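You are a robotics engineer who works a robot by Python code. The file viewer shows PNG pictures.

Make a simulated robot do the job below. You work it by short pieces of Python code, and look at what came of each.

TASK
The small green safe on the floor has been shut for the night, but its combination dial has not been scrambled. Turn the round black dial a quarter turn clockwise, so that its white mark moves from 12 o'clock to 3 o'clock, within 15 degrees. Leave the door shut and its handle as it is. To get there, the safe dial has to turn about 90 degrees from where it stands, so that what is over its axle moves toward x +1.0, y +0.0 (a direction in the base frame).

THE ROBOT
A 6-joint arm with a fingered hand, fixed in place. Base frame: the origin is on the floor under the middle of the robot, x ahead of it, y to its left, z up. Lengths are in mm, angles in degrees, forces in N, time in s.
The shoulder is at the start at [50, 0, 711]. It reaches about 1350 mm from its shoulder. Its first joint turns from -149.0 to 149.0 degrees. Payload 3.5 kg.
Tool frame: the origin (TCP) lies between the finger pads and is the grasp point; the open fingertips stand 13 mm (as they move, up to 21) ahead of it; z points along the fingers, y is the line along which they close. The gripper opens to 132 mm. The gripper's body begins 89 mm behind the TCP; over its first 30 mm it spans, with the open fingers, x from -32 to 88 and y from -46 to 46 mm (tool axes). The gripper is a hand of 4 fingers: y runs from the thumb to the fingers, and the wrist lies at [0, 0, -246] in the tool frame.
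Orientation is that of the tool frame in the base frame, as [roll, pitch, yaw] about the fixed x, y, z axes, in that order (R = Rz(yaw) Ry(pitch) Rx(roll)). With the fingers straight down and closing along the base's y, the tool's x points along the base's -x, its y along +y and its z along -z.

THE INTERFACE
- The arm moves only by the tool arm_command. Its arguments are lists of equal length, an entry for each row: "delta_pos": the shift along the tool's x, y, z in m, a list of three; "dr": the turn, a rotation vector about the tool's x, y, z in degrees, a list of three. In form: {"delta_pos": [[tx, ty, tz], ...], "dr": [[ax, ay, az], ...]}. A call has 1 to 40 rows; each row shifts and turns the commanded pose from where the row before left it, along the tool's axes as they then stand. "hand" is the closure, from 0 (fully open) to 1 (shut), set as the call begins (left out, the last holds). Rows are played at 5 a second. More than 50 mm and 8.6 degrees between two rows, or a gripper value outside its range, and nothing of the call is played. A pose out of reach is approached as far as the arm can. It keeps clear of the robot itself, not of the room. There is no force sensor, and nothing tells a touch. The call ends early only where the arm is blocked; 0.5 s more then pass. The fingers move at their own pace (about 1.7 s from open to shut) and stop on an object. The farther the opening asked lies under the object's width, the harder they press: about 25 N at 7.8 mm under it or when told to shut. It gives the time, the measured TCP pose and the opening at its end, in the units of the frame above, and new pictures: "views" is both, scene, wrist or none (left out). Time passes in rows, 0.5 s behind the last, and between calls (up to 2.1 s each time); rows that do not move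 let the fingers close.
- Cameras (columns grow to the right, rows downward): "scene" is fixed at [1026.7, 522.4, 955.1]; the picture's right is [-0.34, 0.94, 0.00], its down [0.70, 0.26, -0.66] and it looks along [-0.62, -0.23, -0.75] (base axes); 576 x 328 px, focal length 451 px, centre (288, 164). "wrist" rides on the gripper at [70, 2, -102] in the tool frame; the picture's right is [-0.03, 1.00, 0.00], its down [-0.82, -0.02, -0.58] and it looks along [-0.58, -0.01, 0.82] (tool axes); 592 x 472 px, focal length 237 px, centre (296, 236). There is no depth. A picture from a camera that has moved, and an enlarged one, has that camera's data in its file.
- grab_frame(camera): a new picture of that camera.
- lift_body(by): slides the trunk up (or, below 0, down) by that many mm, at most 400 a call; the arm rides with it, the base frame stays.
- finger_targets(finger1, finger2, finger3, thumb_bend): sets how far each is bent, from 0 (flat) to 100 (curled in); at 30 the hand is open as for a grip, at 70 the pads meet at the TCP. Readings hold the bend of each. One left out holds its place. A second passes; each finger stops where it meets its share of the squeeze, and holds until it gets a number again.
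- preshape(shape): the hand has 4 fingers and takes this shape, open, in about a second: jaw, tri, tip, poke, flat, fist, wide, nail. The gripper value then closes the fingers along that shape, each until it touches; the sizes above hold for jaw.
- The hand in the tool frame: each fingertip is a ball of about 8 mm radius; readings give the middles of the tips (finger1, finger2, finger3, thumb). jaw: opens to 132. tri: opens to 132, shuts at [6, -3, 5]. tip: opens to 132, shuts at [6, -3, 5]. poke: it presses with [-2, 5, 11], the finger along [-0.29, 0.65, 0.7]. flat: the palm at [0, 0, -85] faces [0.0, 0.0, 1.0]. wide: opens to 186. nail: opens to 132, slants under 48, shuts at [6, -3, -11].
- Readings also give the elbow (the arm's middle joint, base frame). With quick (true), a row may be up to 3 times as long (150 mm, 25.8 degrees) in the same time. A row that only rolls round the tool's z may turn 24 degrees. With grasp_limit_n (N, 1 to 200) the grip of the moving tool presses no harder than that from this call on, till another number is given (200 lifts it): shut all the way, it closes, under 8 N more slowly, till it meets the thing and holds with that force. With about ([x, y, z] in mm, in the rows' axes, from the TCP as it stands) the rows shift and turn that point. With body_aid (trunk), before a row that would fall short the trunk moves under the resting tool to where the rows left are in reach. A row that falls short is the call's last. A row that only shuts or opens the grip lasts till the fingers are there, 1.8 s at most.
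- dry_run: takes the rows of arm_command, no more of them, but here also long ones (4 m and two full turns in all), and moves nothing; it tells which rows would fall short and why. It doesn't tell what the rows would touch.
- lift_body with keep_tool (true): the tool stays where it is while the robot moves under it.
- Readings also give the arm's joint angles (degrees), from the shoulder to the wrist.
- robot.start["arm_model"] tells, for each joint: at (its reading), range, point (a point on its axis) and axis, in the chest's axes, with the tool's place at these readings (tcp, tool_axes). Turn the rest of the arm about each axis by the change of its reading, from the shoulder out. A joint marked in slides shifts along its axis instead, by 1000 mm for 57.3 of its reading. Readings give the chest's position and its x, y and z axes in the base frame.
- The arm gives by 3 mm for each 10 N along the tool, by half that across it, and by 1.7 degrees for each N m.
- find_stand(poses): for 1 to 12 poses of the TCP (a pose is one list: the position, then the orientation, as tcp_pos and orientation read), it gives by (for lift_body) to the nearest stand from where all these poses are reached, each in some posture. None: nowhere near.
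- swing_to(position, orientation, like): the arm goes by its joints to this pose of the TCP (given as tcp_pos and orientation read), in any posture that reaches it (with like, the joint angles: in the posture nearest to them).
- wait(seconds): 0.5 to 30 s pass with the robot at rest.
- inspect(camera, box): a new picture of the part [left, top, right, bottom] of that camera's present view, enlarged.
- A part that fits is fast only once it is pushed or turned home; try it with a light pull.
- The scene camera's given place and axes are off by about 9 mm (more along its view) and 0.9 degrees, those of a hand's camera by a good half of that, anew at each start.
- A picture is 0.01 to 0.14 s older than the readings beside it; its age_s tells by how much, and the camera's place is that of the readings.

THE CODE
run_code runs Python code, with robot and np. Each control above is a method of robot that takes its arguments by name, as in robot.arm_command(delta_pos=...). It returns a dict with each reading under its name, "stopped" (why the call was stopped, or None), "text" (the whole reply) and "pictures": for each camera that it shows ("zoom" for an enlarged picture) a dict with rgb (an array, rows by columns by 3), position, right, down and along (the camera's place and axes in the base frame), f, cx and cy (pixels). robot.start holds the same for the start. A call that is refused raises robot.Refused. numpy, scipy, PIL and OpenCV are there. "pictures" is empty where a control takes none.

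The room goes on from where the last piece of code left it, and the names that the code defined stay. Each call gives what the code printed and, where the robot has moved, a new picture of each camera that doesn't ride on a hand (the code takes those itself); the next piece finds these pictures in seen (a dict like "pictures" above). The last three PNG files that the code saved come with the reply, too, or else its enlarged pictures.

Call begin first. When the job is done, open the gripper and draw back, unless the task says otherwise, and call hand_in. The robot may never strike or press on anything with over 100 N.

Request:
begin()

```text
The code runs in /workdir/runs/start0.
clock: 0.0
tcp_pos: [584.9, 92.4, 464.3]
orientation: [180.0, 0.0, 180.0]
opening: 131.7
shape: jaw
bend: [30.0, 30.0, 30.0, 30.0]
fingertips: [[17.9, 73.5, 4.8], [-17.7, 74.2, 5.5], [-17.3, -75.2, 5.9], [18.4, -74.2, 4.7]]
joint angles: [-9.8, 0.0, 1.8, 1.8, 0.0, -90.0, -80.2]
elbow: [487.3, 73.3, 710.2]
trunk travel left (down, up): [-376.0, 594.0]
chest position: [-0.4, -0.3, 710.4]
chest axes: [[1.0, 0.0, 0.0], [0.0, 1.0, 0.0], [0.0, 0.0, 1.0]]
at 0 s; pictures: scene
```

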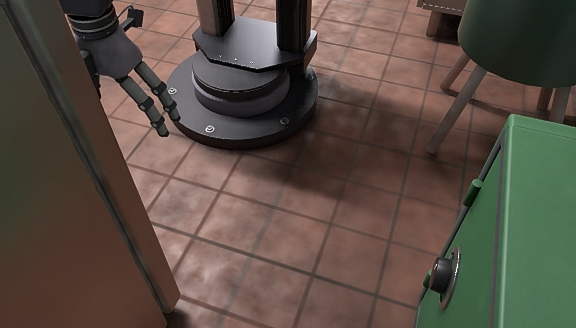

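```python
import json
print({k:v for k,v in robot.start.items() if k not in('pictures','text')})
from PIL import Image
r=robot.grab_frame(camera='wrist')
p=r['pictures']['wrist']
print({k:v for k,v in p.items() if k!='rgb'})
Image.fromarray(p['rgb']).save('w0.png')
r=robot.inspect(camera='scene',box=[380,160,540,328])
z=r['pictures']['zoom']
print({k:v for k,v in z.items() if k!='rgb'})
Image.fromarray(z['rgb']).save('z0.png')
s=robot.start['pictures']['scene']
print({k:v for k,v in s.items() if k!='rgb'})
Image.fromarray(s['rgb']).resize((1152,656),Image.LANCZOS).save('s0.png')
```

```text
{'stopped': None, 'clock': 0.0, 'tcp_pos': [584.9, 92.4, 464.3], 'orientation': [180.0, 0.0, 180.0], 'opening': 131.7, 'shape': 'jaw', 'bend': [30.0, 30.0, 30.0, 30.0], 'fingertips': [[17.9, 73.5, 4.8], [-17.7, 74.2, 5.5], [-17.3, -75.2, 5.9], [18.4, -74.2, 4.7]], 'joint angles': [-9.8, 0.0, 1.8, 1.8, 0.0, -90.0, -80.2], 'elbow': [487.3, 73.3, 710.2], 'trunk travel left (down, up)': [-376.0, 594.0], 'chest position': [-0.4, -0.3, 710.4], 'chest axes': [[1.0, 0.0, 0.0], [0.0, 1.0, 0.0], [0.0, 0.0, 1.0]], 'arm_model': {'at': [-9.84, 0.0, 1.8, 1.8, -0.01, -90.0, -80.16], 'range': [[-147.0, 147.0], [0.0, 0.0], [0.0, 18.0], [0.0, 18.0], [-164.0, 164.0], [-115.0, 115.0], [-172.0, 172.0]], 'point': [[50.0, 0.0, -110.0], [50.0, 0.0, 0.0], [435.7, 66.9, 0.0], [486.4, 75.7, 0.0], [486.4, 75.7, 0.0], [584.9, 92.8, 0.0], [584.9, 92.8, -65.0]], 'axis': [[0.0, 0.0, -1.0], [0.0, 0.0, 0.0], [0.9853, 0.1709, 0.0], [0.9853, 0.1709, 0.0], [0.9853, 0.1709, 0.0], [0.1709, -0.9853, 0.0001], [0.0, -0.0001, -1.0]], 'slides': [False, False, True, True, False, False, False], 'tcp': [584.9, 92.7, -246.3], 'tool_axes': [[-1.0, 0.0, 0.0], [0.0, 1.0, -0.0001], [0.0, -0.0001, -1.0]]}}
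{'position': array([514.3,  94.1, 568.8]), 'right': array([2.510e-02, 9.997e-01, 4.000e-04]), 'down': array([ 0.8157, -0.0207,  0.5781]), 'along': array([ 0.5779, -0.0142, -0.8159]), 'f': 237.0, 'cx': 296.0, 'cy': 236.0, 'age_s': 0.099}
{'position': array([1026.7,  522.4,  955.1]), 'right': array([-0.3417,  0.9398,  0.    ]), 'down': array([ 0.7024,  0.2554, -0.6644]), 'along': array([-0.6244, -0.227 , -0.7474]), 'f': 879.7, 'cx': 13.7, 'cy': 7.8, 'age_s': 0.094}
{'position': array([1026.7,  522.4,  955.1]), 'right': array([-0.3417,  0.9398,  0.    ]), 'down': array([ 0.7024,  0.2554, -0.6644]), 'along': array([-0.6244, -0.227 , -0.7474]), 'f': 450.6, 'cx': 288.0, 'cy': 164.0, 'age_s': 0.094}
at 0 s; pictures: w0.png, z0.png, s0.png
```

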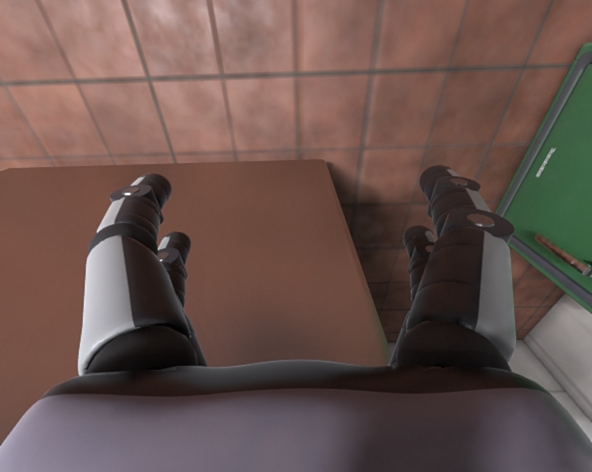

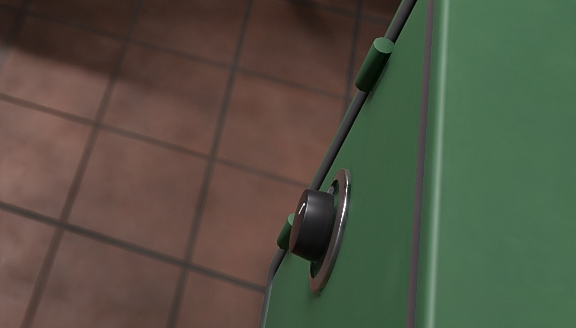

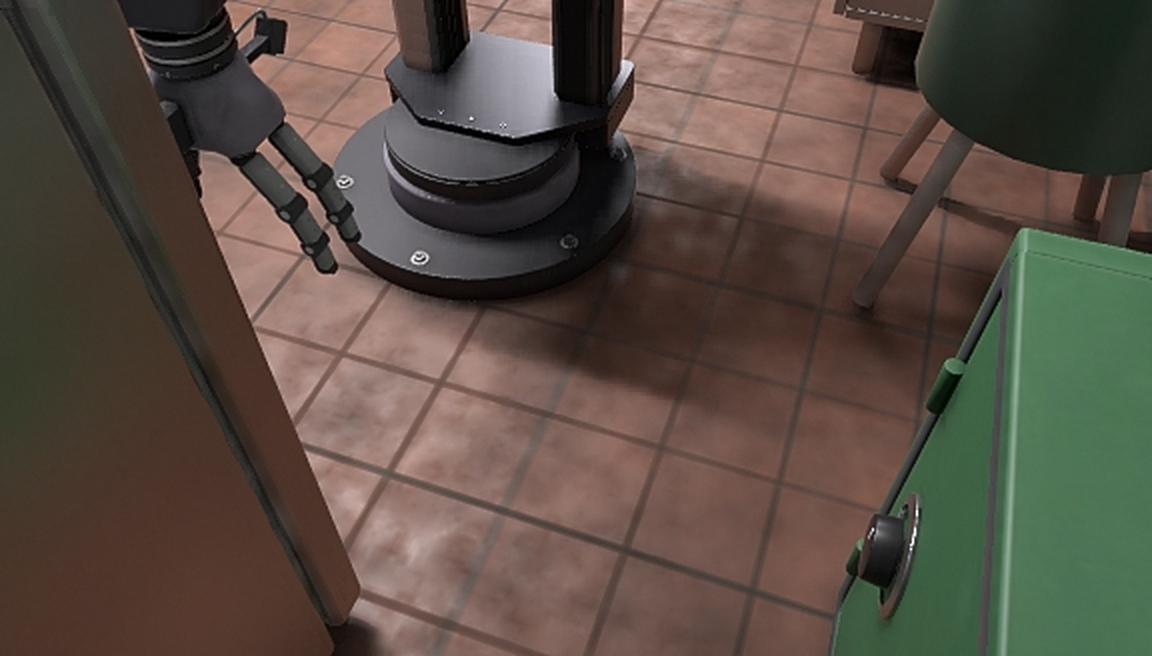

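```python
from scipy.spatial.transform import Rotation as Rot
state={'r':robot.start}
def RM(o): return Rot.from_euler('xyz',o,degrees=True).as_matrix()
def pose():
    r=state['r']; return np.array(r['tcp_pos'],float),RM(r['orientation'])
def show(r):
    for k in ('stopped','clock','tcp_pos','orientation','opening','shape','bend','fingertips','joint angles','chest position'):
        if k in r: print(k,r[k])
def rows_to(p1,R1,step=30,astep=6,start=None):
    p0,R0=start if start else pose()
    p1=np.array(p1,float)
    rv=Rot.from_matrix(R0.T@R1).as_rotvec()
    n=int(max(1,np.ceil(np.linalg.norm(p1-p0)/step),np.ceil(np.degrees(np.linalg.norm(rv))/astep)))
    dp=[];dr=[];R=R0.copy()
    for i in range(n):
        dp.append((R.T@(p1-p0)/n/1000).tolist()); dr.append(np.degrees(rv/n).tolist())
        R=R@Rot.from_rotvec(rv/n).as_matrix()
    return dp,dr
def go(p1,R1,step=30,astep=6,**kw):
    dp,dr=rows_to(p1,R1,step,astep)
    r=robot.arm_command(delta_pos=dp,dr=dr,**kw); state['r']=r; show(r); return r
def dry(p1,R1,step=30,astep=6):
    dp,dr=rows_to(p1,R1,step,astep)
    r=robot.dry_run(delta_pos=dp,dr=dr); print(r['text']); return r
def ray(p,u,v):
    d=p['along']+p['right']*(u-p['cx'])/p['f']+p['down']*(v-p['cy'])/p['f']; return np.array(p['position']),d/np.linalg.norm(d)
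def proj(p,X):
    d=np.array(X)-p['position']; w=d@p['along']; return np.array([p['cx']+p['f']*(d@p['right'])/w,p['cy']+p['f']*(d@p['down'])/w])
def tri(rs):
    A=np.zeros((3,3));b=np.zeros(3)
    for o,d in rs:
        M=np.eye(3)-np.outer(d,d);A+=M;b+=M@o
    X=np.linalg.solve(A,b)
    return X,[float(np.linalg.norm((np.eye(3)-np.outer(d,d))@(X-o))) for o,d in rs]
def save(p,name,s=1):
    im=Image.fromarray(p['rgb'])
    if s!=1: im=im.resize((im.width*s,im.height*s),Image.LANCZOS)
    im.save(name)
S0=robot.start['pictures']['scene']
Rdown=RM([180,0,180])
R1=Rot.from_euler('z',90,degrees=True).as_matrix()@Rdown
dry([560,300,480],R1)
```

```text
would fall short: row 3, 7, 10, 13, 15 (row 3: the arm can't take that pose from this posture; short by 13.0 mm and 6.0 degrees; no clear posture reaches the last pose from here; with body_aid the robot looks for a place from which the rows are in reach)
fingertips at the last pose, as now bent (base frame): [[486.0, 282.0, 474.0], [486.0, 318.0, 474.0], [634.0, 318.0, 474.0], [634.0, 282.0, 474.0]]
at 0 s; pictures: scene
```

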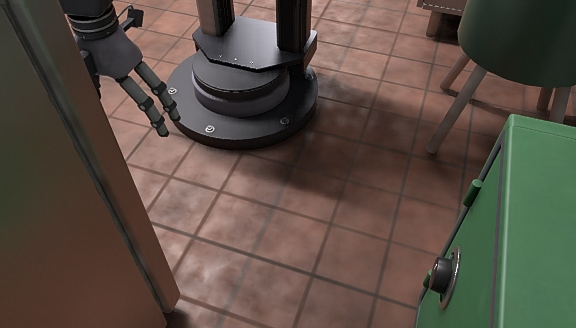

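```python
dry([560,300,464.3],R1)
dry([560,300,464.3],Rdown)
Rh=np.array([[0,1,0],[0,0,1],[1,0,0]],float)  # columns: x=+Z, y=+X, z=+Y
print(Rot.from_matrix(Rh).as_euler('xyz',degrees=True))
print(robot.find_stand(poses=[[[620,600,350],list(Rot.from_matrix(Rh).as_euler('xyz',degrees=True))]] if False else [[620,600,350]+[float(a) for a in Rot.from_matrix(Rh).as_euler('xyz',degrees=True)]])['text'])
```

```text
every row is in reach
fingertips at the last pose, as now bent (base frame): [[486.0, 282.0, 459.0], [486.0, 318.0, 459.0], [634.0, 318.0, 459.0], [634.0, 282.0, 459.0]]
every row is in reach
fingertips at the last pose, as now bent (base frame): [[542.0, 375.0, 459.0], [578.0, 375.0, 459.0], [578.0, 227.0, 459.0], [542.0, 227.0, 459.0]]
[-90. -90.   0.]
by: None
at 0 s; pictures: scene
```

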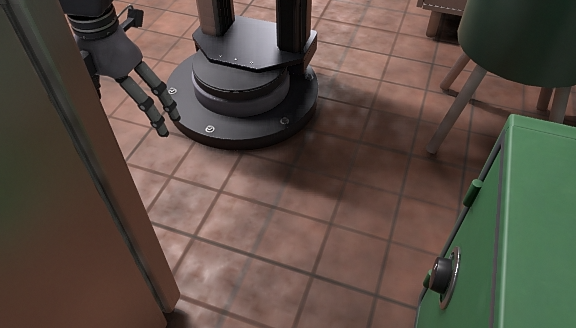

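```python
go([560,300,464.3],Rdown)
r=go([560,300,464.3],R1,views='wrist')
W1=r['pictures']['wrist']; save(W1,'w1.png',2)
print({k:v for k,v in W1.items() if k!='rgb'})
```

```text
stopped None
clock 2.0
tcp_pos [558.1, 300.7, 464.5]
orientation [-179.9, 0.0, 180.0]
opening 131.7
shape jaw
bend [30.0, 30.0, 30.0, 30.0]
fingertips [[17.9, 73.5, 4.8], [-17.7, 74.2, 5.5], [-17.3, -75.2, 5.9], [18.4, -74.2, 4.7]]
joint angles [-30.6, 0.0, 3.1, 3.1, -0.1, -90.0, -59.3]
chest position [-0.4, -0.3, 710.4]
stopped None
clock 5.6
tcp_pos [561.2, 300.7, 464.0]
orientation [179.9, 0.1, -90.0]
opening 131.7
shape jaw
bend [30.0, 30.0, 30.0, 30.0]
fingertips [[17.9, 73.5, 4.8], [-17.7, 74.2, 5.5], [-17.3, -75.2, 5.9], [18.4, -74.2, 4.7]]
joint angles [-30.4, 0.0, 3.2, 3.2, 0.0, -90.1, -149.6]
chest position [-0.4, -0.3, 710.4]
{'position': array([558.4, 229.5, 567.8]), 'right': array([-0.9997,  0.0242,  0.0018]), 'down': array([0.0208, 0.8167, 0.5766]), 'along': array([ 0.0125,  0.5765, -0.8169]), 'f': 237.0, 'cx': 296.0, 'cy': 236.0, 'age_s': 0.082}
at 6 s; pictures: scene, w1.png
```

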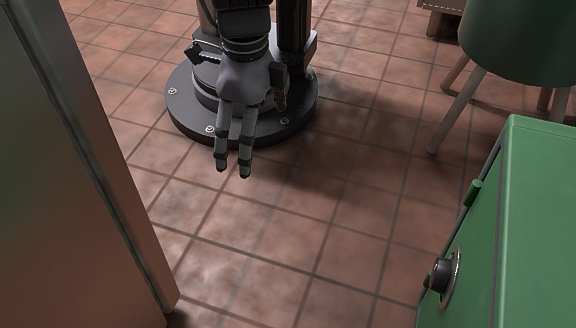

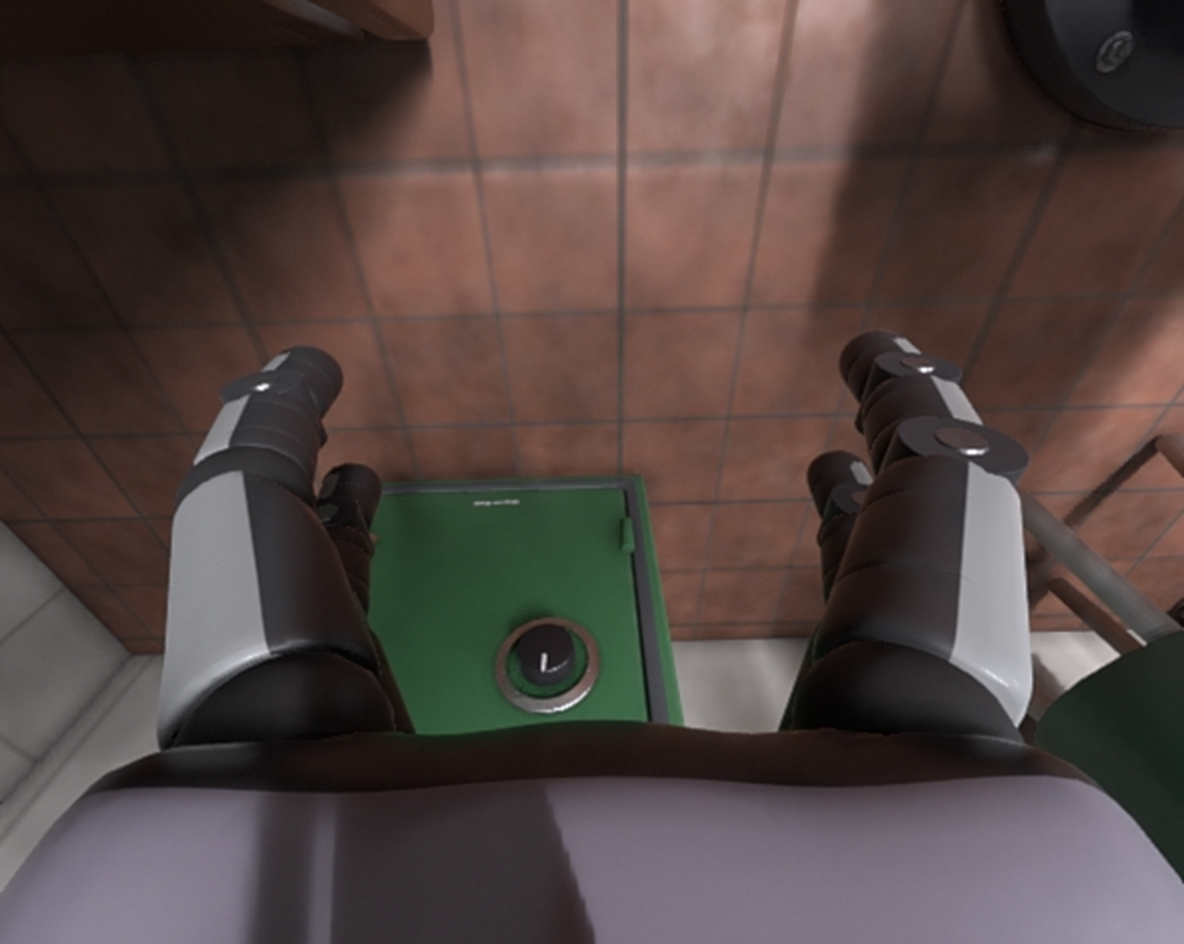

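```python
z=robot.inspect(camera='wrist',box=[230,295,320,367])['pictures']['zoom']; Z1=z; save(z,'z1.png')
z=robot.inspect(camera='scene',box=[390,242,496,310])['pictures']['zoom']; ZS=z; save(z,'zs.png',2)
print(Z1['rgb'].shape,ZS['rgb'].shape)
print(tri([ray(W1,271,325),ray(S0,433,275)]))
```

```text
(472, 592, 3) (328, 576, 3)
(array([617.287179  , 624.18061045, 296.00535919]), [3.191622624692034, 3.1916226246919623])
at 6 s; pictures: z1.png, zs.png
```

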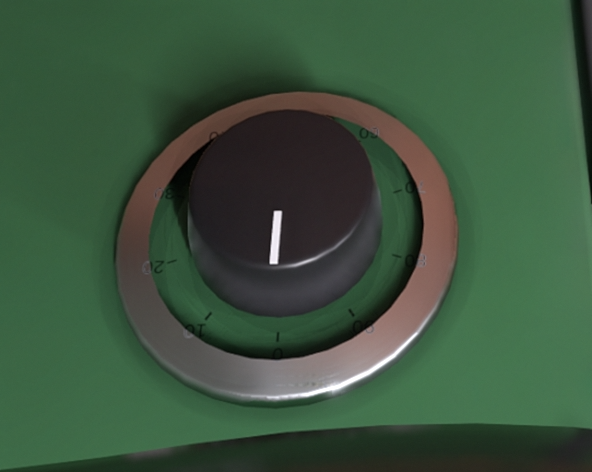

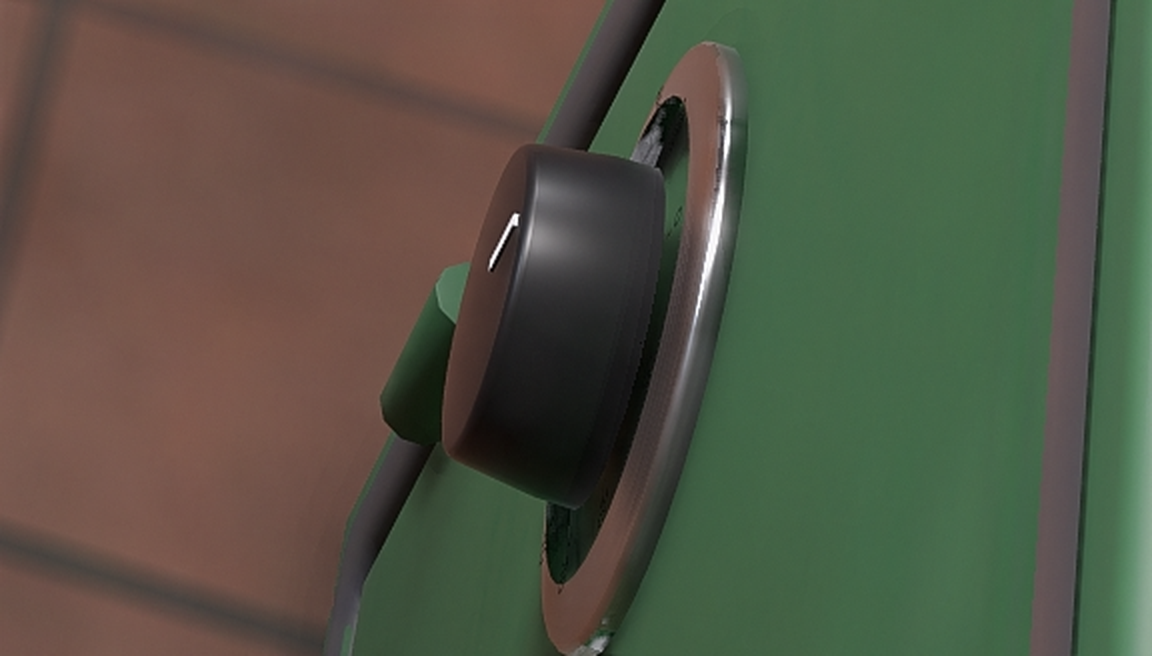

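```python
def rx(a): return Rot.from_euler('x',a,degrees=True).as_matrix()
def ry(a): return Rot.from_euler('y',a,degrees=True).as_matrix()
def rz(a): return Rot.from_euler('z',a,degrees=True).as_matrix()
B=np.array([[0,0,1],[1,0,0],[0,1,0]],float) # tool axes at zero: x=+y, y=+z, z=+x
def fkR(j1,j5,j6,j7): return rz(-j1)@rx(j5)@ry(-j6)@B@rz(j7)
print(np.round(fkR(-9.84,0,-90,-80.16),3)); print(np.round(fkR(-30.4,0,-90.1,-149.6)-pose()[1],3))
def ikw(W,R):
    j1=-np.degrees(np.arctan2(W[1],W[0]-50))
    M=rz(j1)@R
    d=M[:,2]
    j6=-np.degrees(np.arccos(d[0])); j5=np.degrees(np.arctan2(d[1],-d[2]))
    N=(rx(j5)@ry(-j6)@B).T@M
    return np.array([j1,j5,j6,np.degrees(np.arctan2(N[1,0],N[0,0]))])
def rows_from(poses,start=None):
    p,R=start if start else pose()
    dp=[];dr=[]
    for p1,R1_ in poses:
        dp.append((R.T@(p1-p)/1000).tolist()); dr.append(Rot.from_matrix(R.T@R1_).as_rotvec(degrees=True).tolist()); p,R=p1,R1_
    return dp,dr
def wrist():
    p,R=pose(); return p-246*R[:,2]
def Rtilt(t,roll=0): return rx(-t)@Rh@rz(roll)
W=wrist(); print(W)
Wt=np.array([585,290,W[2]])
q0=ikw(W,pose()[1]); q1=ikw(Wt,Rtilt(9)); print(q0,q1)
n=30
ps=[]
for s in np.linspace(0,1,n+1)[1:]:
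    Ws=W+(Wt-W)*s; q=q0+(q1-q0)*s
    R=fkR(*q); ps.append((Ws+246*R[:,2],R))
dp,dr=rows_from(ps)
print(np.max(np.linalg.norm(dp,axis=1)),np.max(np.linalg.norm(dr,axis=1)))
print(np.round([p for p,R in ps[::4]]))
print(robot.dry_run(delta_pos=dp,dr=dr)['text'])
```

```text
[[-1.  0.  0.]
 [ 0.  1.  0.]
 [-0.  0. -1.]]
[[ 0.    -0.     0.   ]
 [-0.     0.    -0.003]
 [ 0.003 -0.    -0.   ]]
[561.62935078 300.27064988 709.99925064]
[-3.04082881e+01  1.36859854e-01 -9.00356283e+01 -1.49591757e+02] [-28.460176    79.78733395 -61.92150738   4.84687256]
0.011626087791314903 6.880055638560666
[[560. 312. 464.]
 [554. 358. 471.]
 [551. 401. 488.]
 [549. 440. 512.]
 [551. 474. 543.]
 [557. 501. 580.]
 [567. 520. 620.]
 [581. 531. 661.]]
every row is in reach
fingertips at the last pose, as now bent (base frame): [[659.0, 540.0, 689.0], [659.0, 535.0, 653.0], [511.0, 535.0, 653.0], [511.0, 541.0, 688.0]]
at 6 s; pictures: scene
```

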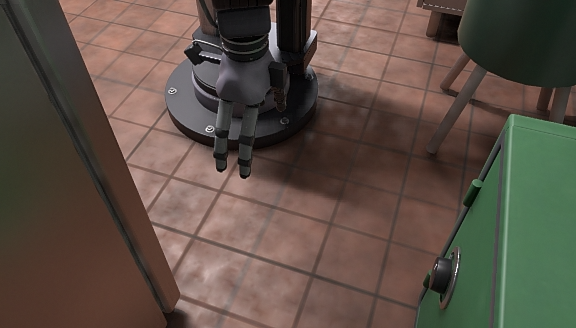

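```python
r=robot.arm_command(delta_pos=dp,dr=dr,views='wrist'); state['r']=r; show(r)
W2=r['pictures']['wrist']; save(W2,'w2.png',2)
r=robot.lift_body(by=-200); state['r']=r; show(r)
W3=robot.grab_frame(camera='wrist')['pictures']['wrist']; save(W3,'w3.png',2)
```

```text
stopped None
clock 12.1
tcp_pos [585.2, 532.5, 671.9]
orientation [-178.9, -81.0, 88.7]
opening 131.7
shape jaw
bend [30.0, 30.0, 30.0, 30.0]
fingertips [[17.9, 73.5, 4.8], [-17.7, 74.2, 5.5], [-17.3, -75.2, 5.9], [18.4, -74.2, 4.7]]
joint angles [-28.5, 0.0, 3.6, 3.6, 79.8, -61.7, 5.0]
chest position [-0.2, -0.4, 708.7]
stopped None
clock 14.8
tcp_pos [584.8, 531.4, 472.3]
orientation [179.9, -80.8, 90.0]
opening 131.7
shape jaw
bend [30.0, 30.0, 30.0, 30.0]
fingertips [[17.9, 73.5, 4.8], [-17.7, 74.2, 5.5], [-17.3, -75.2, 5.9], [18.4, -74.2, 4.7]]
joint angles [-28.4, 0.0, 3.6, 3.6, 79.5, -61.8, 5.0]
chest position [0.3, 0.4, 511.0]
at 15 s; pictures: scene, w2.png, w3.png
```

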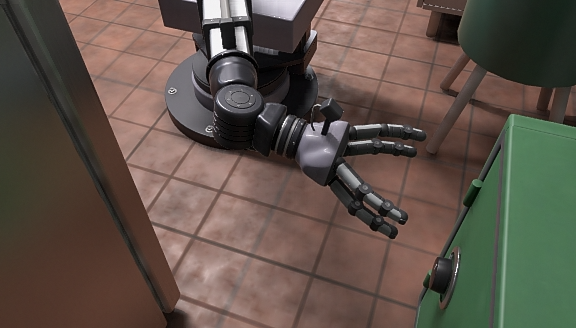

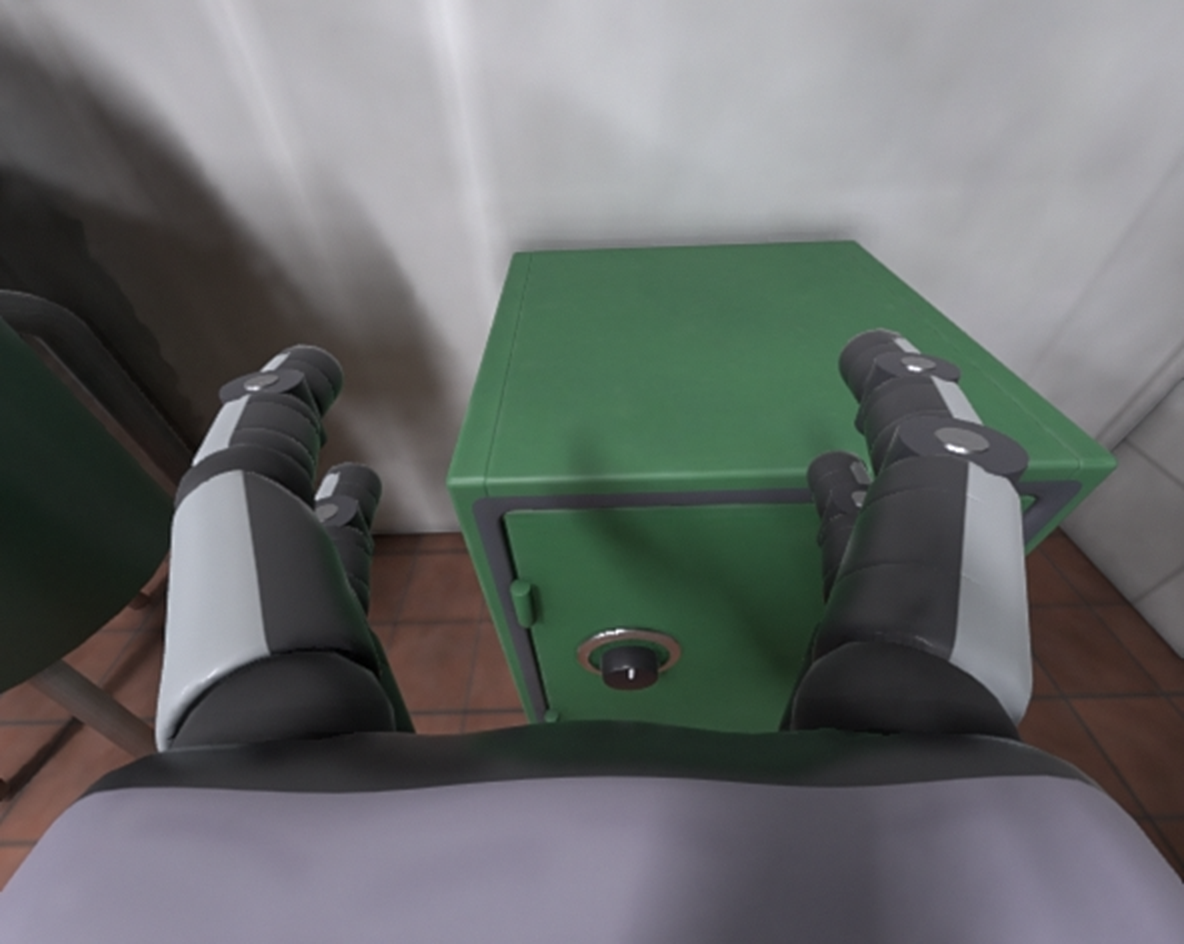

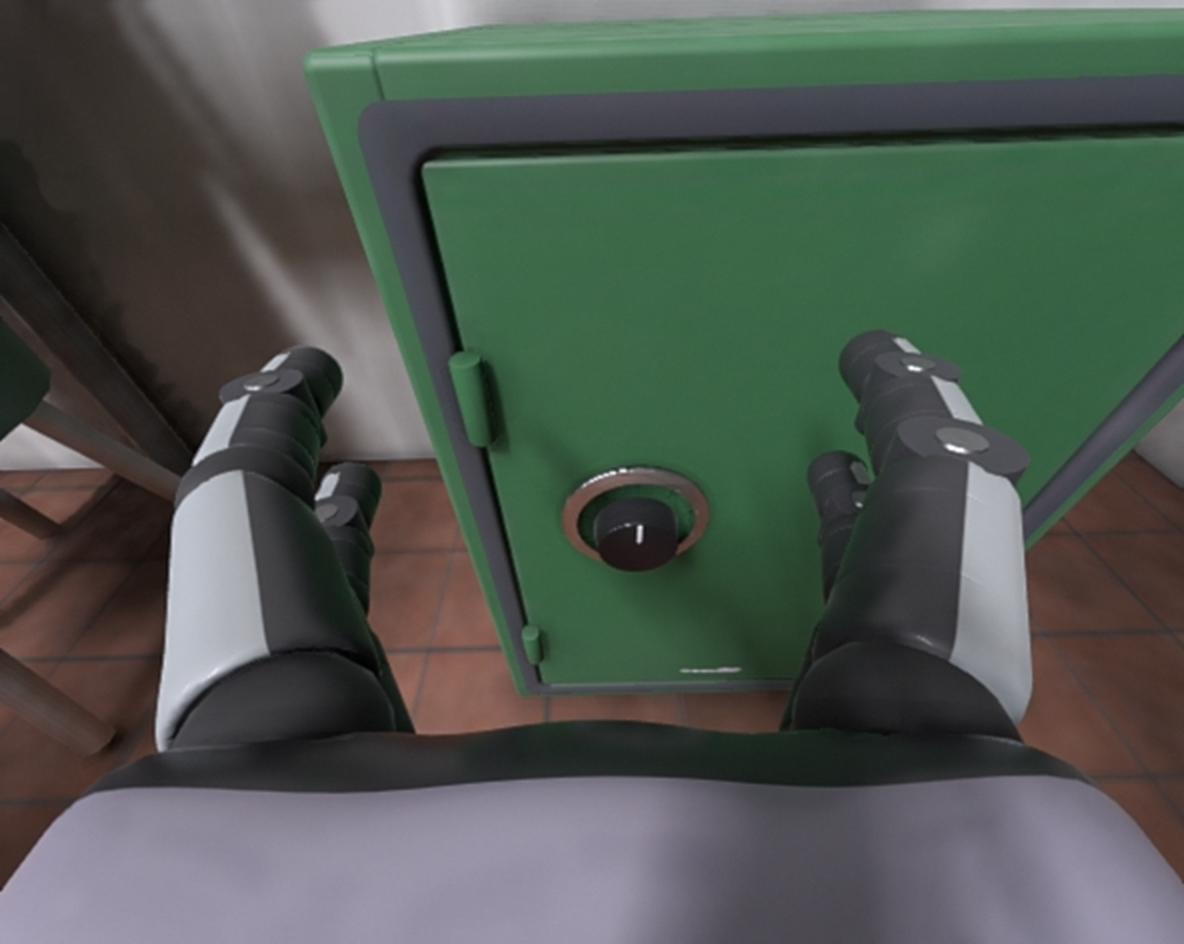

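```python
def zoom_at(X,half=50,name=None):
    p=robot.grab_frame(camera='wrist')['pictures']['wrist']
    u,v=proj(p,X); hw=half; hh=half*472/592
    z=robot.inspect(camera='wrist',box=[int(u-hw),int(v-hh),int(u+hw),int(v+hh)])['pictures']['zoom']
    if name: save(z,name,2)
    return p,z
D=np.array([617,626,296.])
_,Z3=zoom_at(D+[0,10,0],50,'z3.png')
r=robot.lift_body(by=-170); state['r']=r; show(r); print(r['trunk travel left (down, up)'])
W4,Z4=zoom_at(D+[0,10,0],75,'z4.png'); save(W4,'w4.png',2)
```

```text
stopped None
clock 17.0
tcp_pos [583.7, 531.8, 301.9]
orientation [179.8, -80.8, 90.0]
opening 131.7
shape jaw
bend [30.0, 30.0, 30.0, 30.0]
fingertips [[17.9, 73.5, 4.8], [-17.7, 74.2, 5.5], [-17.3, -75.2, 5.9], [18.4, -74.2, 4.7]]
joint angles [-28.4, 0.0, 3.6, 3.6, 79.6, -61.8, 4.9]
chest position [0.2, -0.2, 341.0]
[-6.0, 964.0]
at 17 s; pictures: scene, z3.png, z4.png, w4.png
```

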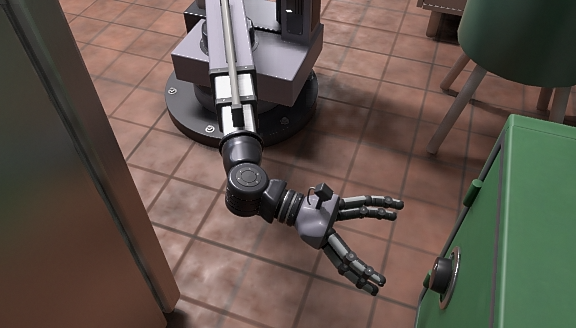

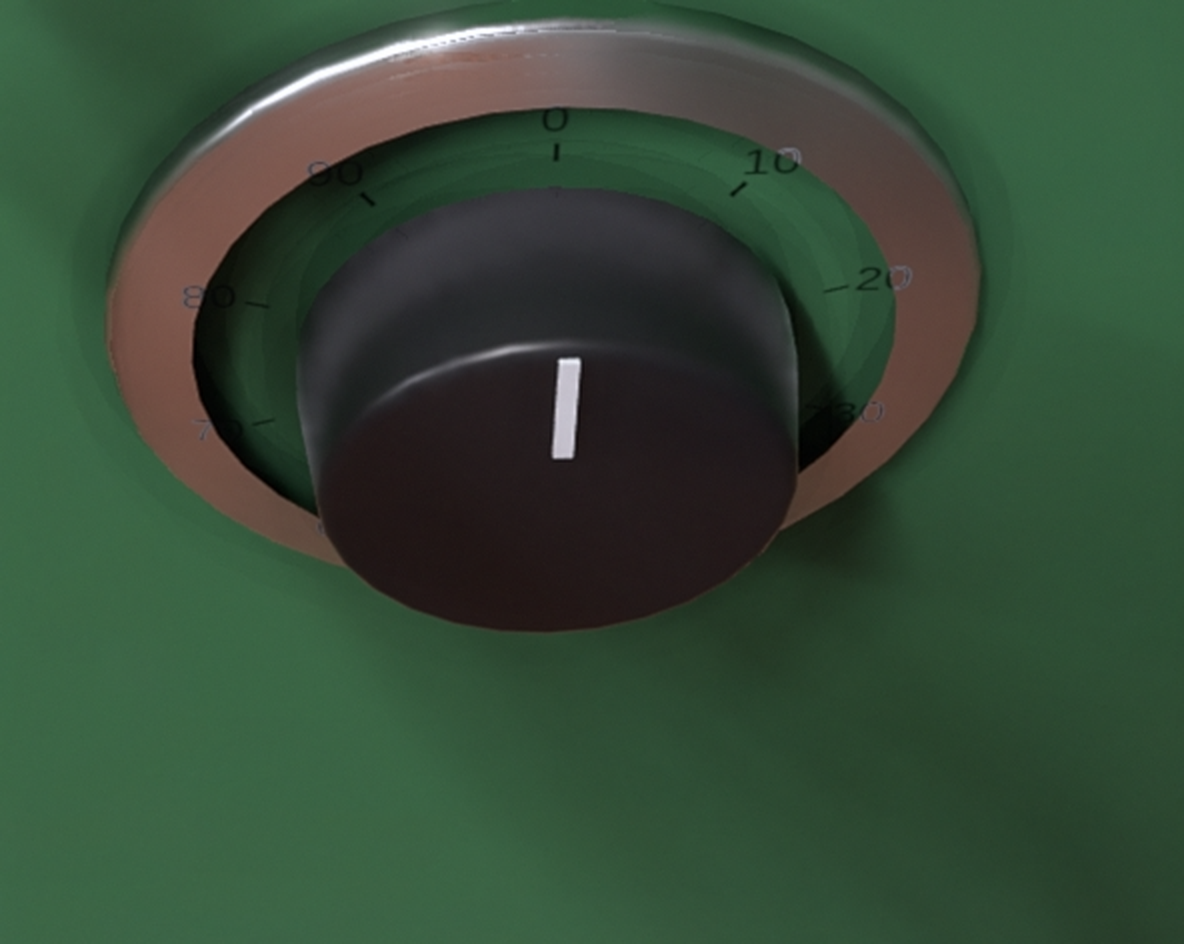

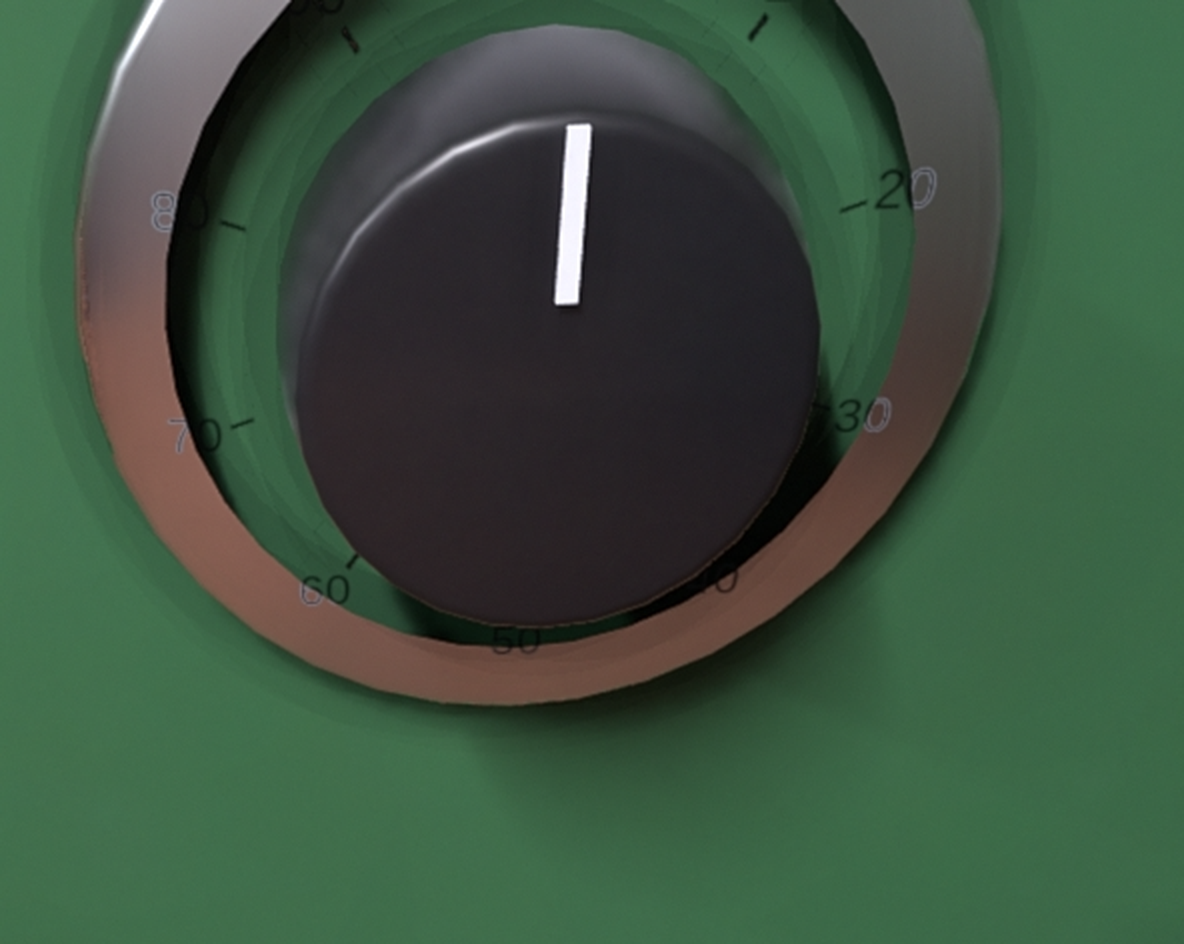

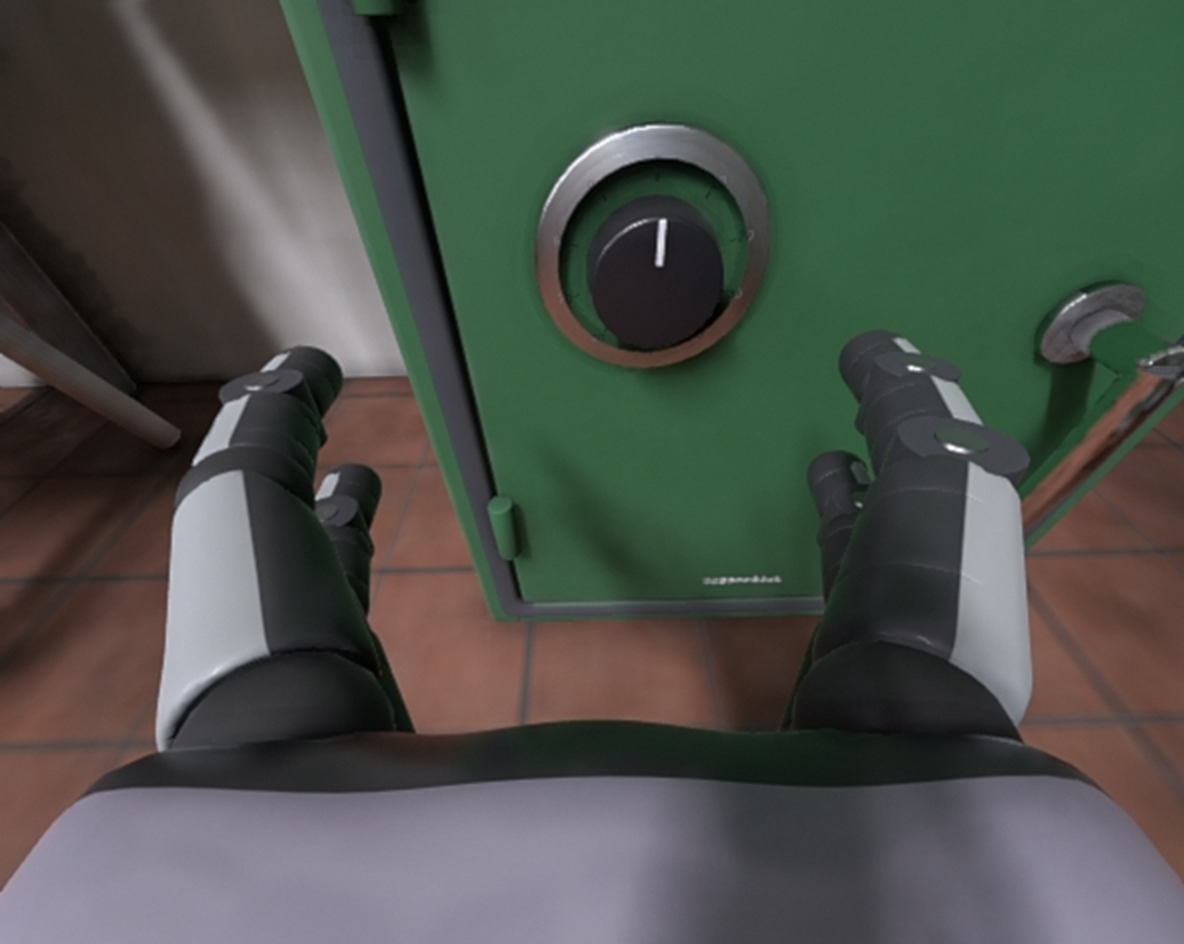

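```python
from scipy.optimize import least_squares
def r2(p,u,v): return ray(p,u/2,v/2)
mi=[ray(Z1,277.5,211),r2(Z3,562,458),r2(Z4,566.5,304)]
mo=[ray(Z1,273.5,263.5),r2(Z3,569.5,359),r2(Z4,579.5,125)]
print(tri(mi),tri(mo)); print(tri(mi[1:]),tri(mo[1:]))
print(tri(mi+[r2(ZS,491,267)]),tri(mo+[r2(ZS,516,216)]))
def onplane(r_,y): o,d=r_; return o+d*(y-o[1])/d[1]
def circ(rs,y0=630):
    def f(a):
        return [np.hypot(*(onplane(r_,a[1])[[0,2]]-a[[0,2]]))-a[3] for r_ in rs]
    s=least_squares(f,np.array([617,y0,296,27.])); return np.round(s.x,1),np.round(s.fun,1)
face=[r2(Z4,*q) for q in [(530,628),(297,400),(820,330),(360,552),(740,540),(460,150),(360,232),(660,606)]]+[r2(Z3,*q) for q in [(545,632),(318,500),(798,480),(400,602),(700,597),(510,348),(410,382)]]
print('face',circ(face))
ring_in=[r2(Z4,*q) for q in [(166,300),(914,250),(500,646),(230,505),(835,465),(205,130),(880,70)]]+[r2(Z3,*q) for q in [(570,107),(192,350),(896,305),(240,470),(800,170),(300,180)]]
print('ring in',circ(ring_in,650))
ticks=[((230,225),(257,304)),((853,207),(836,289)),((242,424),(264,423)),((350,40),(368,200)),((758,27),(739,189))]
for a,b in ticks: print('tick',tri([r2(Z4,*a),r2(Z3,*b)]))
# fingertips in the wrist picture
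p,R=pose()
for t in state['r']['fingertips']: print(np.round(2*proj(W4,p+R@np.array(t))))
```

```text
(array([610.60317599, 620.11029573, 315.53067223]), [7.897013731822726, 3.26512452392779, 4.9301749110188275]) (array([610.54340955, 620.09754945, 331.48629349]), [7.849023765145483, 3.6836070676362094, 4.526640205559138])
(array([610.12866557, 620.32544722, 320.7073616 ]), [0.14093179289234897, 0.14093179289249944]) (array([610.28476952, 621.36561276, 335.80563061]), [0.15794160988788844, 0.15794160988796327])
(array([612.82852975, 623.36895978, 311.37703611]), [6.372969566946061, 3.6263136242030134, 7.8806689849989535, 6.531271535452928]) (array([612.68556449, 623.12475728, 327.81746256]), [6.485153771619407, 3.9686077695020243, 7.434104302678523, 6.3419626758525585])
face (array([610.3, 622.7, 310.7,  25.6]), array([-0.4,  0.2, -0.4, -0.4, -0.4, -0.4, -0.2,  0.4,  0.3,  0.2,  0.3,
        0. ,  0.3,  0.4,  0.2]))
ring in (array([609.8, 642.5, 311.1,  39.3]), array([-0.3, -0.2, -0.1, -0.3, -0.5, -0.6, -0.2,  0.3, -0.1,  0.6,  1.1,
        0.1,  0.2]))
tick (array([578.22320744, 641.69257179, 321.33965988]), [0.100310371550601, 0.10031037155065874])
tick (array([641.79348742, 642.37318028, 321.03778226]), [0.34393463658496964, 0.34393463658519785])
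tick (array([578.42332044, 641.13272047, 300.80981982]), [0.05013226741945274, 0.050132267419305626])
tick (array([590.53609517, 641.87443163, 337.77175662]), [0.09546210470410392, 0.09546210470405166])
tick (array([629.70722043, 642.42888896, 337.65356557]), [0.30035362649614883, 0.30035362649614245])
[886. 395.]
[847. 505.]
[339. 514.]
[293. 408.]
at 17 s; pictures: none, as the robot has not moved
```

```python
import cv2
obs=[]
def mark_ends(z):
    g=z['rgb'].min(axis=2).astype(np.uint8)
    return g
def snap(name=None,half=60,X=None):
    X=np.array([610,625,312.]) if X is None else X
    p=robot.grab_frame(camera='wrist')['pictures']['wrist']
    u,v=proj(p,X); hw=half; hh=half*472/592
    u=np.clip(u,hw,592-hw); v=np.clip(v,hh,472-hh)
    z=robot.inspect(camera='wrist',box=[int(u-hw),int(v-hh),int(u+hw),int(v+hh)])['pictures']['zoom']
    obs.append(dict(pose=pose(),p=p,z=z))
    if name: save(z,name,2)
    return p,z
def goW(W,R,**kw):
    # straight wrist path, slerp, wrist stays at its height
    W0=wrist(); R0=pose()[1]; W=np.array(W,float)
    rv=Rot.from_matrix(R0.T@R).as_rotvec()
    n=int(max(1,np.ceil(np.linalg.norm(W-W0)/kw.pop('step',15)),np.ceil(np.degrees(np.linalg.norm(rv))/kw.pop('astep',6))))
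    ps=[]
    for s in np.linspace(0,1,n+1)[1:]:
        Rs=R0@Rot.from_rotvec(rv*s).as_matrix(); ps.append((W0+(W-W0)*s+246*Rs[:,2],Rs))
    dp,dr=rows_from(ps)
    dp.append([0,0,0]);dr.append([0,0,0])
    r=robot.arm_command(delta_pos=dp,dr=dr,**kw); state['r']=r
    print(r['stopped'],r['tcp_pos'],r['joint angles'],r['chest position'],r['opening']); return r
for roll in (0,-50,50,100):
    goW([610,290,341],Rtilt(7,roll)); snap(half=70)
Image.fromarray(np.vstack([np.hstack([o['z']['rgb'] for o in obs[:2]]),np.hstack([o['z']['rgb'] for o in obs[2:4]])])).save('m.png')
```

```text
None [611.7, 534.8, 310.1] [-27.2, 0.0, 4.4, 4.4, 82.3, -63.3, 3.3] [-0.4, -0.1, 340.0] 131.7
None [608.7, 535.2, 310.9] [-27.3, 0.0, 4.3, 4.3, 82.1, -62.8, -46.3] [0.8, 0.5, 340.7] 131.7
None [611.3, 530.6, 311.6] [-27.1, 0.0, 4.3, 4.3, 82.3, -63.0, 53.8] [0.8, 0.5, 340.7] 131.7
None [609.3, 535.8, 310.0] [-27.5, 0.0, 4.4, 4.4, 82.0, -62.9, 103.6] [0.8, 0.5, 340.7] 131.7
at 27 s; pictures: scene, m.png
```

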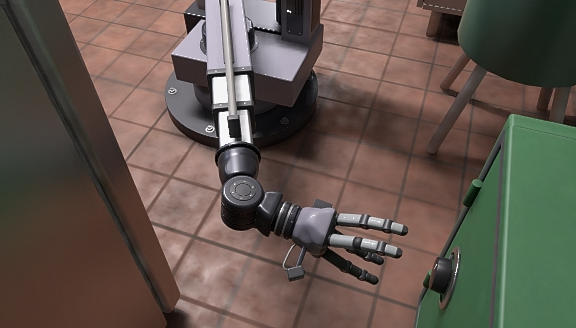

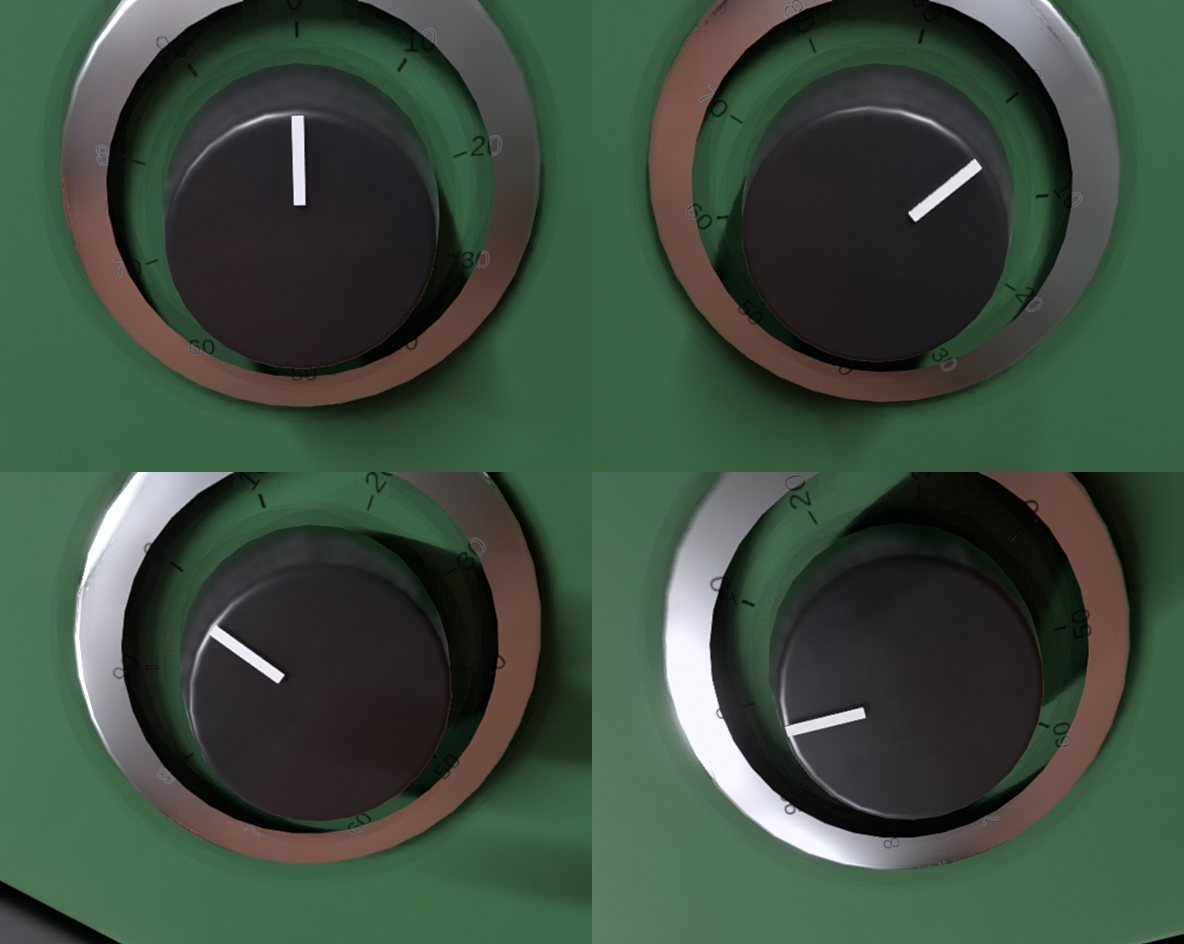

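```python
def ends(z,seed):
    g=z['rgb'].min(axis=2)
    m=(g>150).astype(np.uint8)
    n,lab=cv2.connectedComponents(m)
    l=lab[int(seed[1]),int(seed[0])]; assert l>0
    ys,xs=np.nonzero(lab==l); P=np.c_[xs,ys]+0.5
    c=P.mean(0); w,V=np.linalg.eigh(np.cov(P.T)); L=np.sqrt(12*w[1]); return c-V[:,1]*L/2,c+V[:,1]*L/2
seeds=[(298,160),(945-592,190),(247,655-472),(826-592,722-472)]
inn=[(299,205),(912-592,217),(282,679-472),(865-592,713-472)]
data=[(Z1,np.array([277.5,211]),np.array([273.5,263.5])),(Z3,np.array([562,458])/2,np.array([569.5,359])/2),(Z4,np.array([566.5,304])/2,np.array([579.5,125])/2)]
for o,s,i in zip(obs,seeds,inn):
    a,b=ends(o['z'],s)
    if np.linalg.norm(a-i)>np.linalg.norm(b-i): a,b=b,a
    print(np.round(a,1),np.round(b,1)); data.append((o['z'],a,b))
def camR(p): return np.c_[p['right'],p['down'],p['along']]
def corr(p,c):
    q=dict(p); C=camR(p); q['position']=p['position']+C@c[:3]; C2=C@Rot.from_rotvec(c[3:6],degrees=True).as_matrix()
    q['right'],q['down'],q['along']=C2.T; return q
def res(a):
    out=list(a[:3]/3.5)+list(a[3:6]/0.45)
    for z,i,o in data:
        q=corr(z,a[:6])
        for X,uv in ((a[6:9],i),(a[6:9]+[a[9],0,a[10]],o)):
            dist=(X-q['position'])@q['along']
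            out+=list((proj(q,X)-uv)/q['f']*dist/(0.8+dist*0.002))
    return np.array(out)
s=least_squares(res,np.r_[np.zeros(6),610,621,318,0,15.])
print(np.round(s.x,2)); print(np.round(s.fun,1)); print(np.round(np.sqrt(np.diag(np.linalg.inv(s.jac.T@s.jac))),2))
cal=s.x[:6]
for o in obs:
    p,R=o['pose']; print(np.round(R.T@(o['z']['position']-p),1), np.round(R.T@o['z']['along'],4))
p,R=obs[0]['pose']
for t in state['r']['fingertips']: print(np.round(2*proj(corr(obs[0]['p'],cal),p+R@np.array(t))))
```

```text
[299.6 204.4] [297.7 115.3]
[320.2 217.2] [387.  163.3]
[281.  205.3] [202.8 155.4]
[270.6 239.1] [191.2 265.5]
[ 3.2000e-01  3.6400e+00 -1.7600e+00 -3.9000e-01 -3.0000e-02  2.0000e-02
  6.1067e+02  6.1512e+02  3.1822e+02 -3.6000e-01  1.5760e+01]
[ 0.1  1.  -0.5 -0.9 -0.1  0.  -0.1  0.2 -0.   0.2  0.2 -0.2 -0.1  0.2
  0.6  0.2  0.3 -0.2 -0.1 -0.1 -0.4 -0.4  0.1  0.   0.2 -0.4 -0.6  1.2
  0.3  1.3 -0.2 -0.4 -0.3 -1.2]
[1.35 1.87 1.96 0.32 0.31 0.34 0.57 1.47 0.68 0.67 0.69]
[  71.5    0.8 -103.9] [-0.5791 -0.0162  0.8151]
[  71.1    2.5 -104.1] [-0.5769 -0.0158  0.8166]
[ 70.4   1.4 -99.9] [-0.5761 -0.0138  0.8172]
[  69.6    1.1 -102.9] [-0.5774 -0.0125  0.8163]
[884. 372.]
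[846. 482.]
[349. 491.]
[306. 385.]
at 27 s; pictures: none, as the robot has not moved
```

```python
data[5]=(data[5][0],np.array([282,207.5]),np.array([213,159.]))
data[6]=(data[6][0],np.array([273,241.]),np.array([196,259.5]))
s=least_squares(res,s.x); cal=s.x[:6]
print(np.round(s.x,2)); print(np.round(s.fun,1))
c3,c4=corr(Z3,cal),corr(Z4,cal); co=[corr(o['z'],cal) for o in obs]
face=[r2(c4,*q) for q in [(530,628),(297,400),(820,330),(360,552),(740,540),(460,150),(360,232),(660,606)]]+[r2(c3,*q) for q in [(545,632),(318,500),(798,480),(400,602),(700,597),(510,348),(410,382)]]
print('face',circ(face))
ring_in=[r2(c4,*q) for q in [(166,300),(914,250),(500,646),(230,505),(835,465),(205,130),(880,70)]]+[r2(c3,*q) for q in [(570,107),(192,350),(896,305),(240,470),(800,170),(300,180)]]
print('ring in',circ(ring_in,650))
for a,b in ticks: print('tick',np.round(tri([r2(c4,*a),r2(c3,*b)])[0],1))
print('knob base top',tri([r2(c4,565,25),r2(c3,560,187)]))
goW([610,290,341],Rtilt(7,0),astep=8)
for h in (0.45,0.55,0.65):
    r=robot.arm_command(delta_pos=[[0,0,0]]*3,dr=[[0,0,0]]*3,hand=h); state['r']=r; print(h,r['opening'],r['fingertips'],r['tcp_pos'])
p,z=snap(); save(p,'w5.png',2)
```

```text
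[-8.0000e-02  3.7800e+00 -1.5000e+00 -3.6000e-01  1.0000e-02 -4.0000e-02
  6.1033e+02  6.1562e+02  3.1791e+02 -4.0000e-02  1.5400e+01]
[-0.   1.1 -0.4 -0.8  0.  -0.1  0.1  0.3 -0.   0.1  0.1 -0.3  0.   0.2
  0.5  0.2  0.5  0.2 -0.  -0.1 -0.1 -0.1 -0.  -0.3  0.  -0.2 -0.4  1.
 -0.5  0.8  0.  -0.7 -0.2 -0.6]
face (array([610. , 616.8, 308.8,  25.5]), array([-0.4,  0.2, -0.7, -0.4, -0.6, -0.5, -0.3,  0.3,  0.5,  0. ,  0.4,
        0. ,  0.5,  0.7,  0.3]))
ring in (array([609.5, 637.1, 308.6,  39.2]), array([-0.4, -0.3, -0.1, -0.3, -0.6, -0.6, -0.3,  0.4, -0.2,  0.8,  1.3,
        0.2,  0.1]))
tick [578.1 636.  319. ]
tick [641.4 636.8 318.6]
tick [578.3 635.2 298.7]
tick [590.3 636.4 335.3]
tick [629.3 637.1 335.1]
knob base top (array([610.71588502, 637.25465973, 335.76236855]), [0.13122612540077883, 0.13122612540083634])
None [610.0, 533.0, 311.5] [-27.4, 0.0, 4.3, 4.3, 82.2, -62.6, 3.5] [0.8, 0.5, 340.7] 131.7
0.45 72.4 [[17.9, 43.4, 4.8], [-18.5, 44.1, 5.2], [-17.7, -43.9, 5.2], [17.9, -43.8, 5.6]] [610.1, 533.0, 311.5]
0.55 59.4 [[17.5, 37.2, 5.0], [-17.8, 37.2, 4.6], [-17.8, -37.3, 5.4], [17.7, -37.0, 5.1]] [610.1, 533.0, 311.5]
0.65 46.3 [[18.3, 30.3, 4.7], [-17.6, 31.6, 4.7], [-17.9, -31.6, 5.3], [17.6, -31.0, 4.4]] [610.0, 533.0, 311.5]
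at 35 s; pictures: scene, w5.png
```

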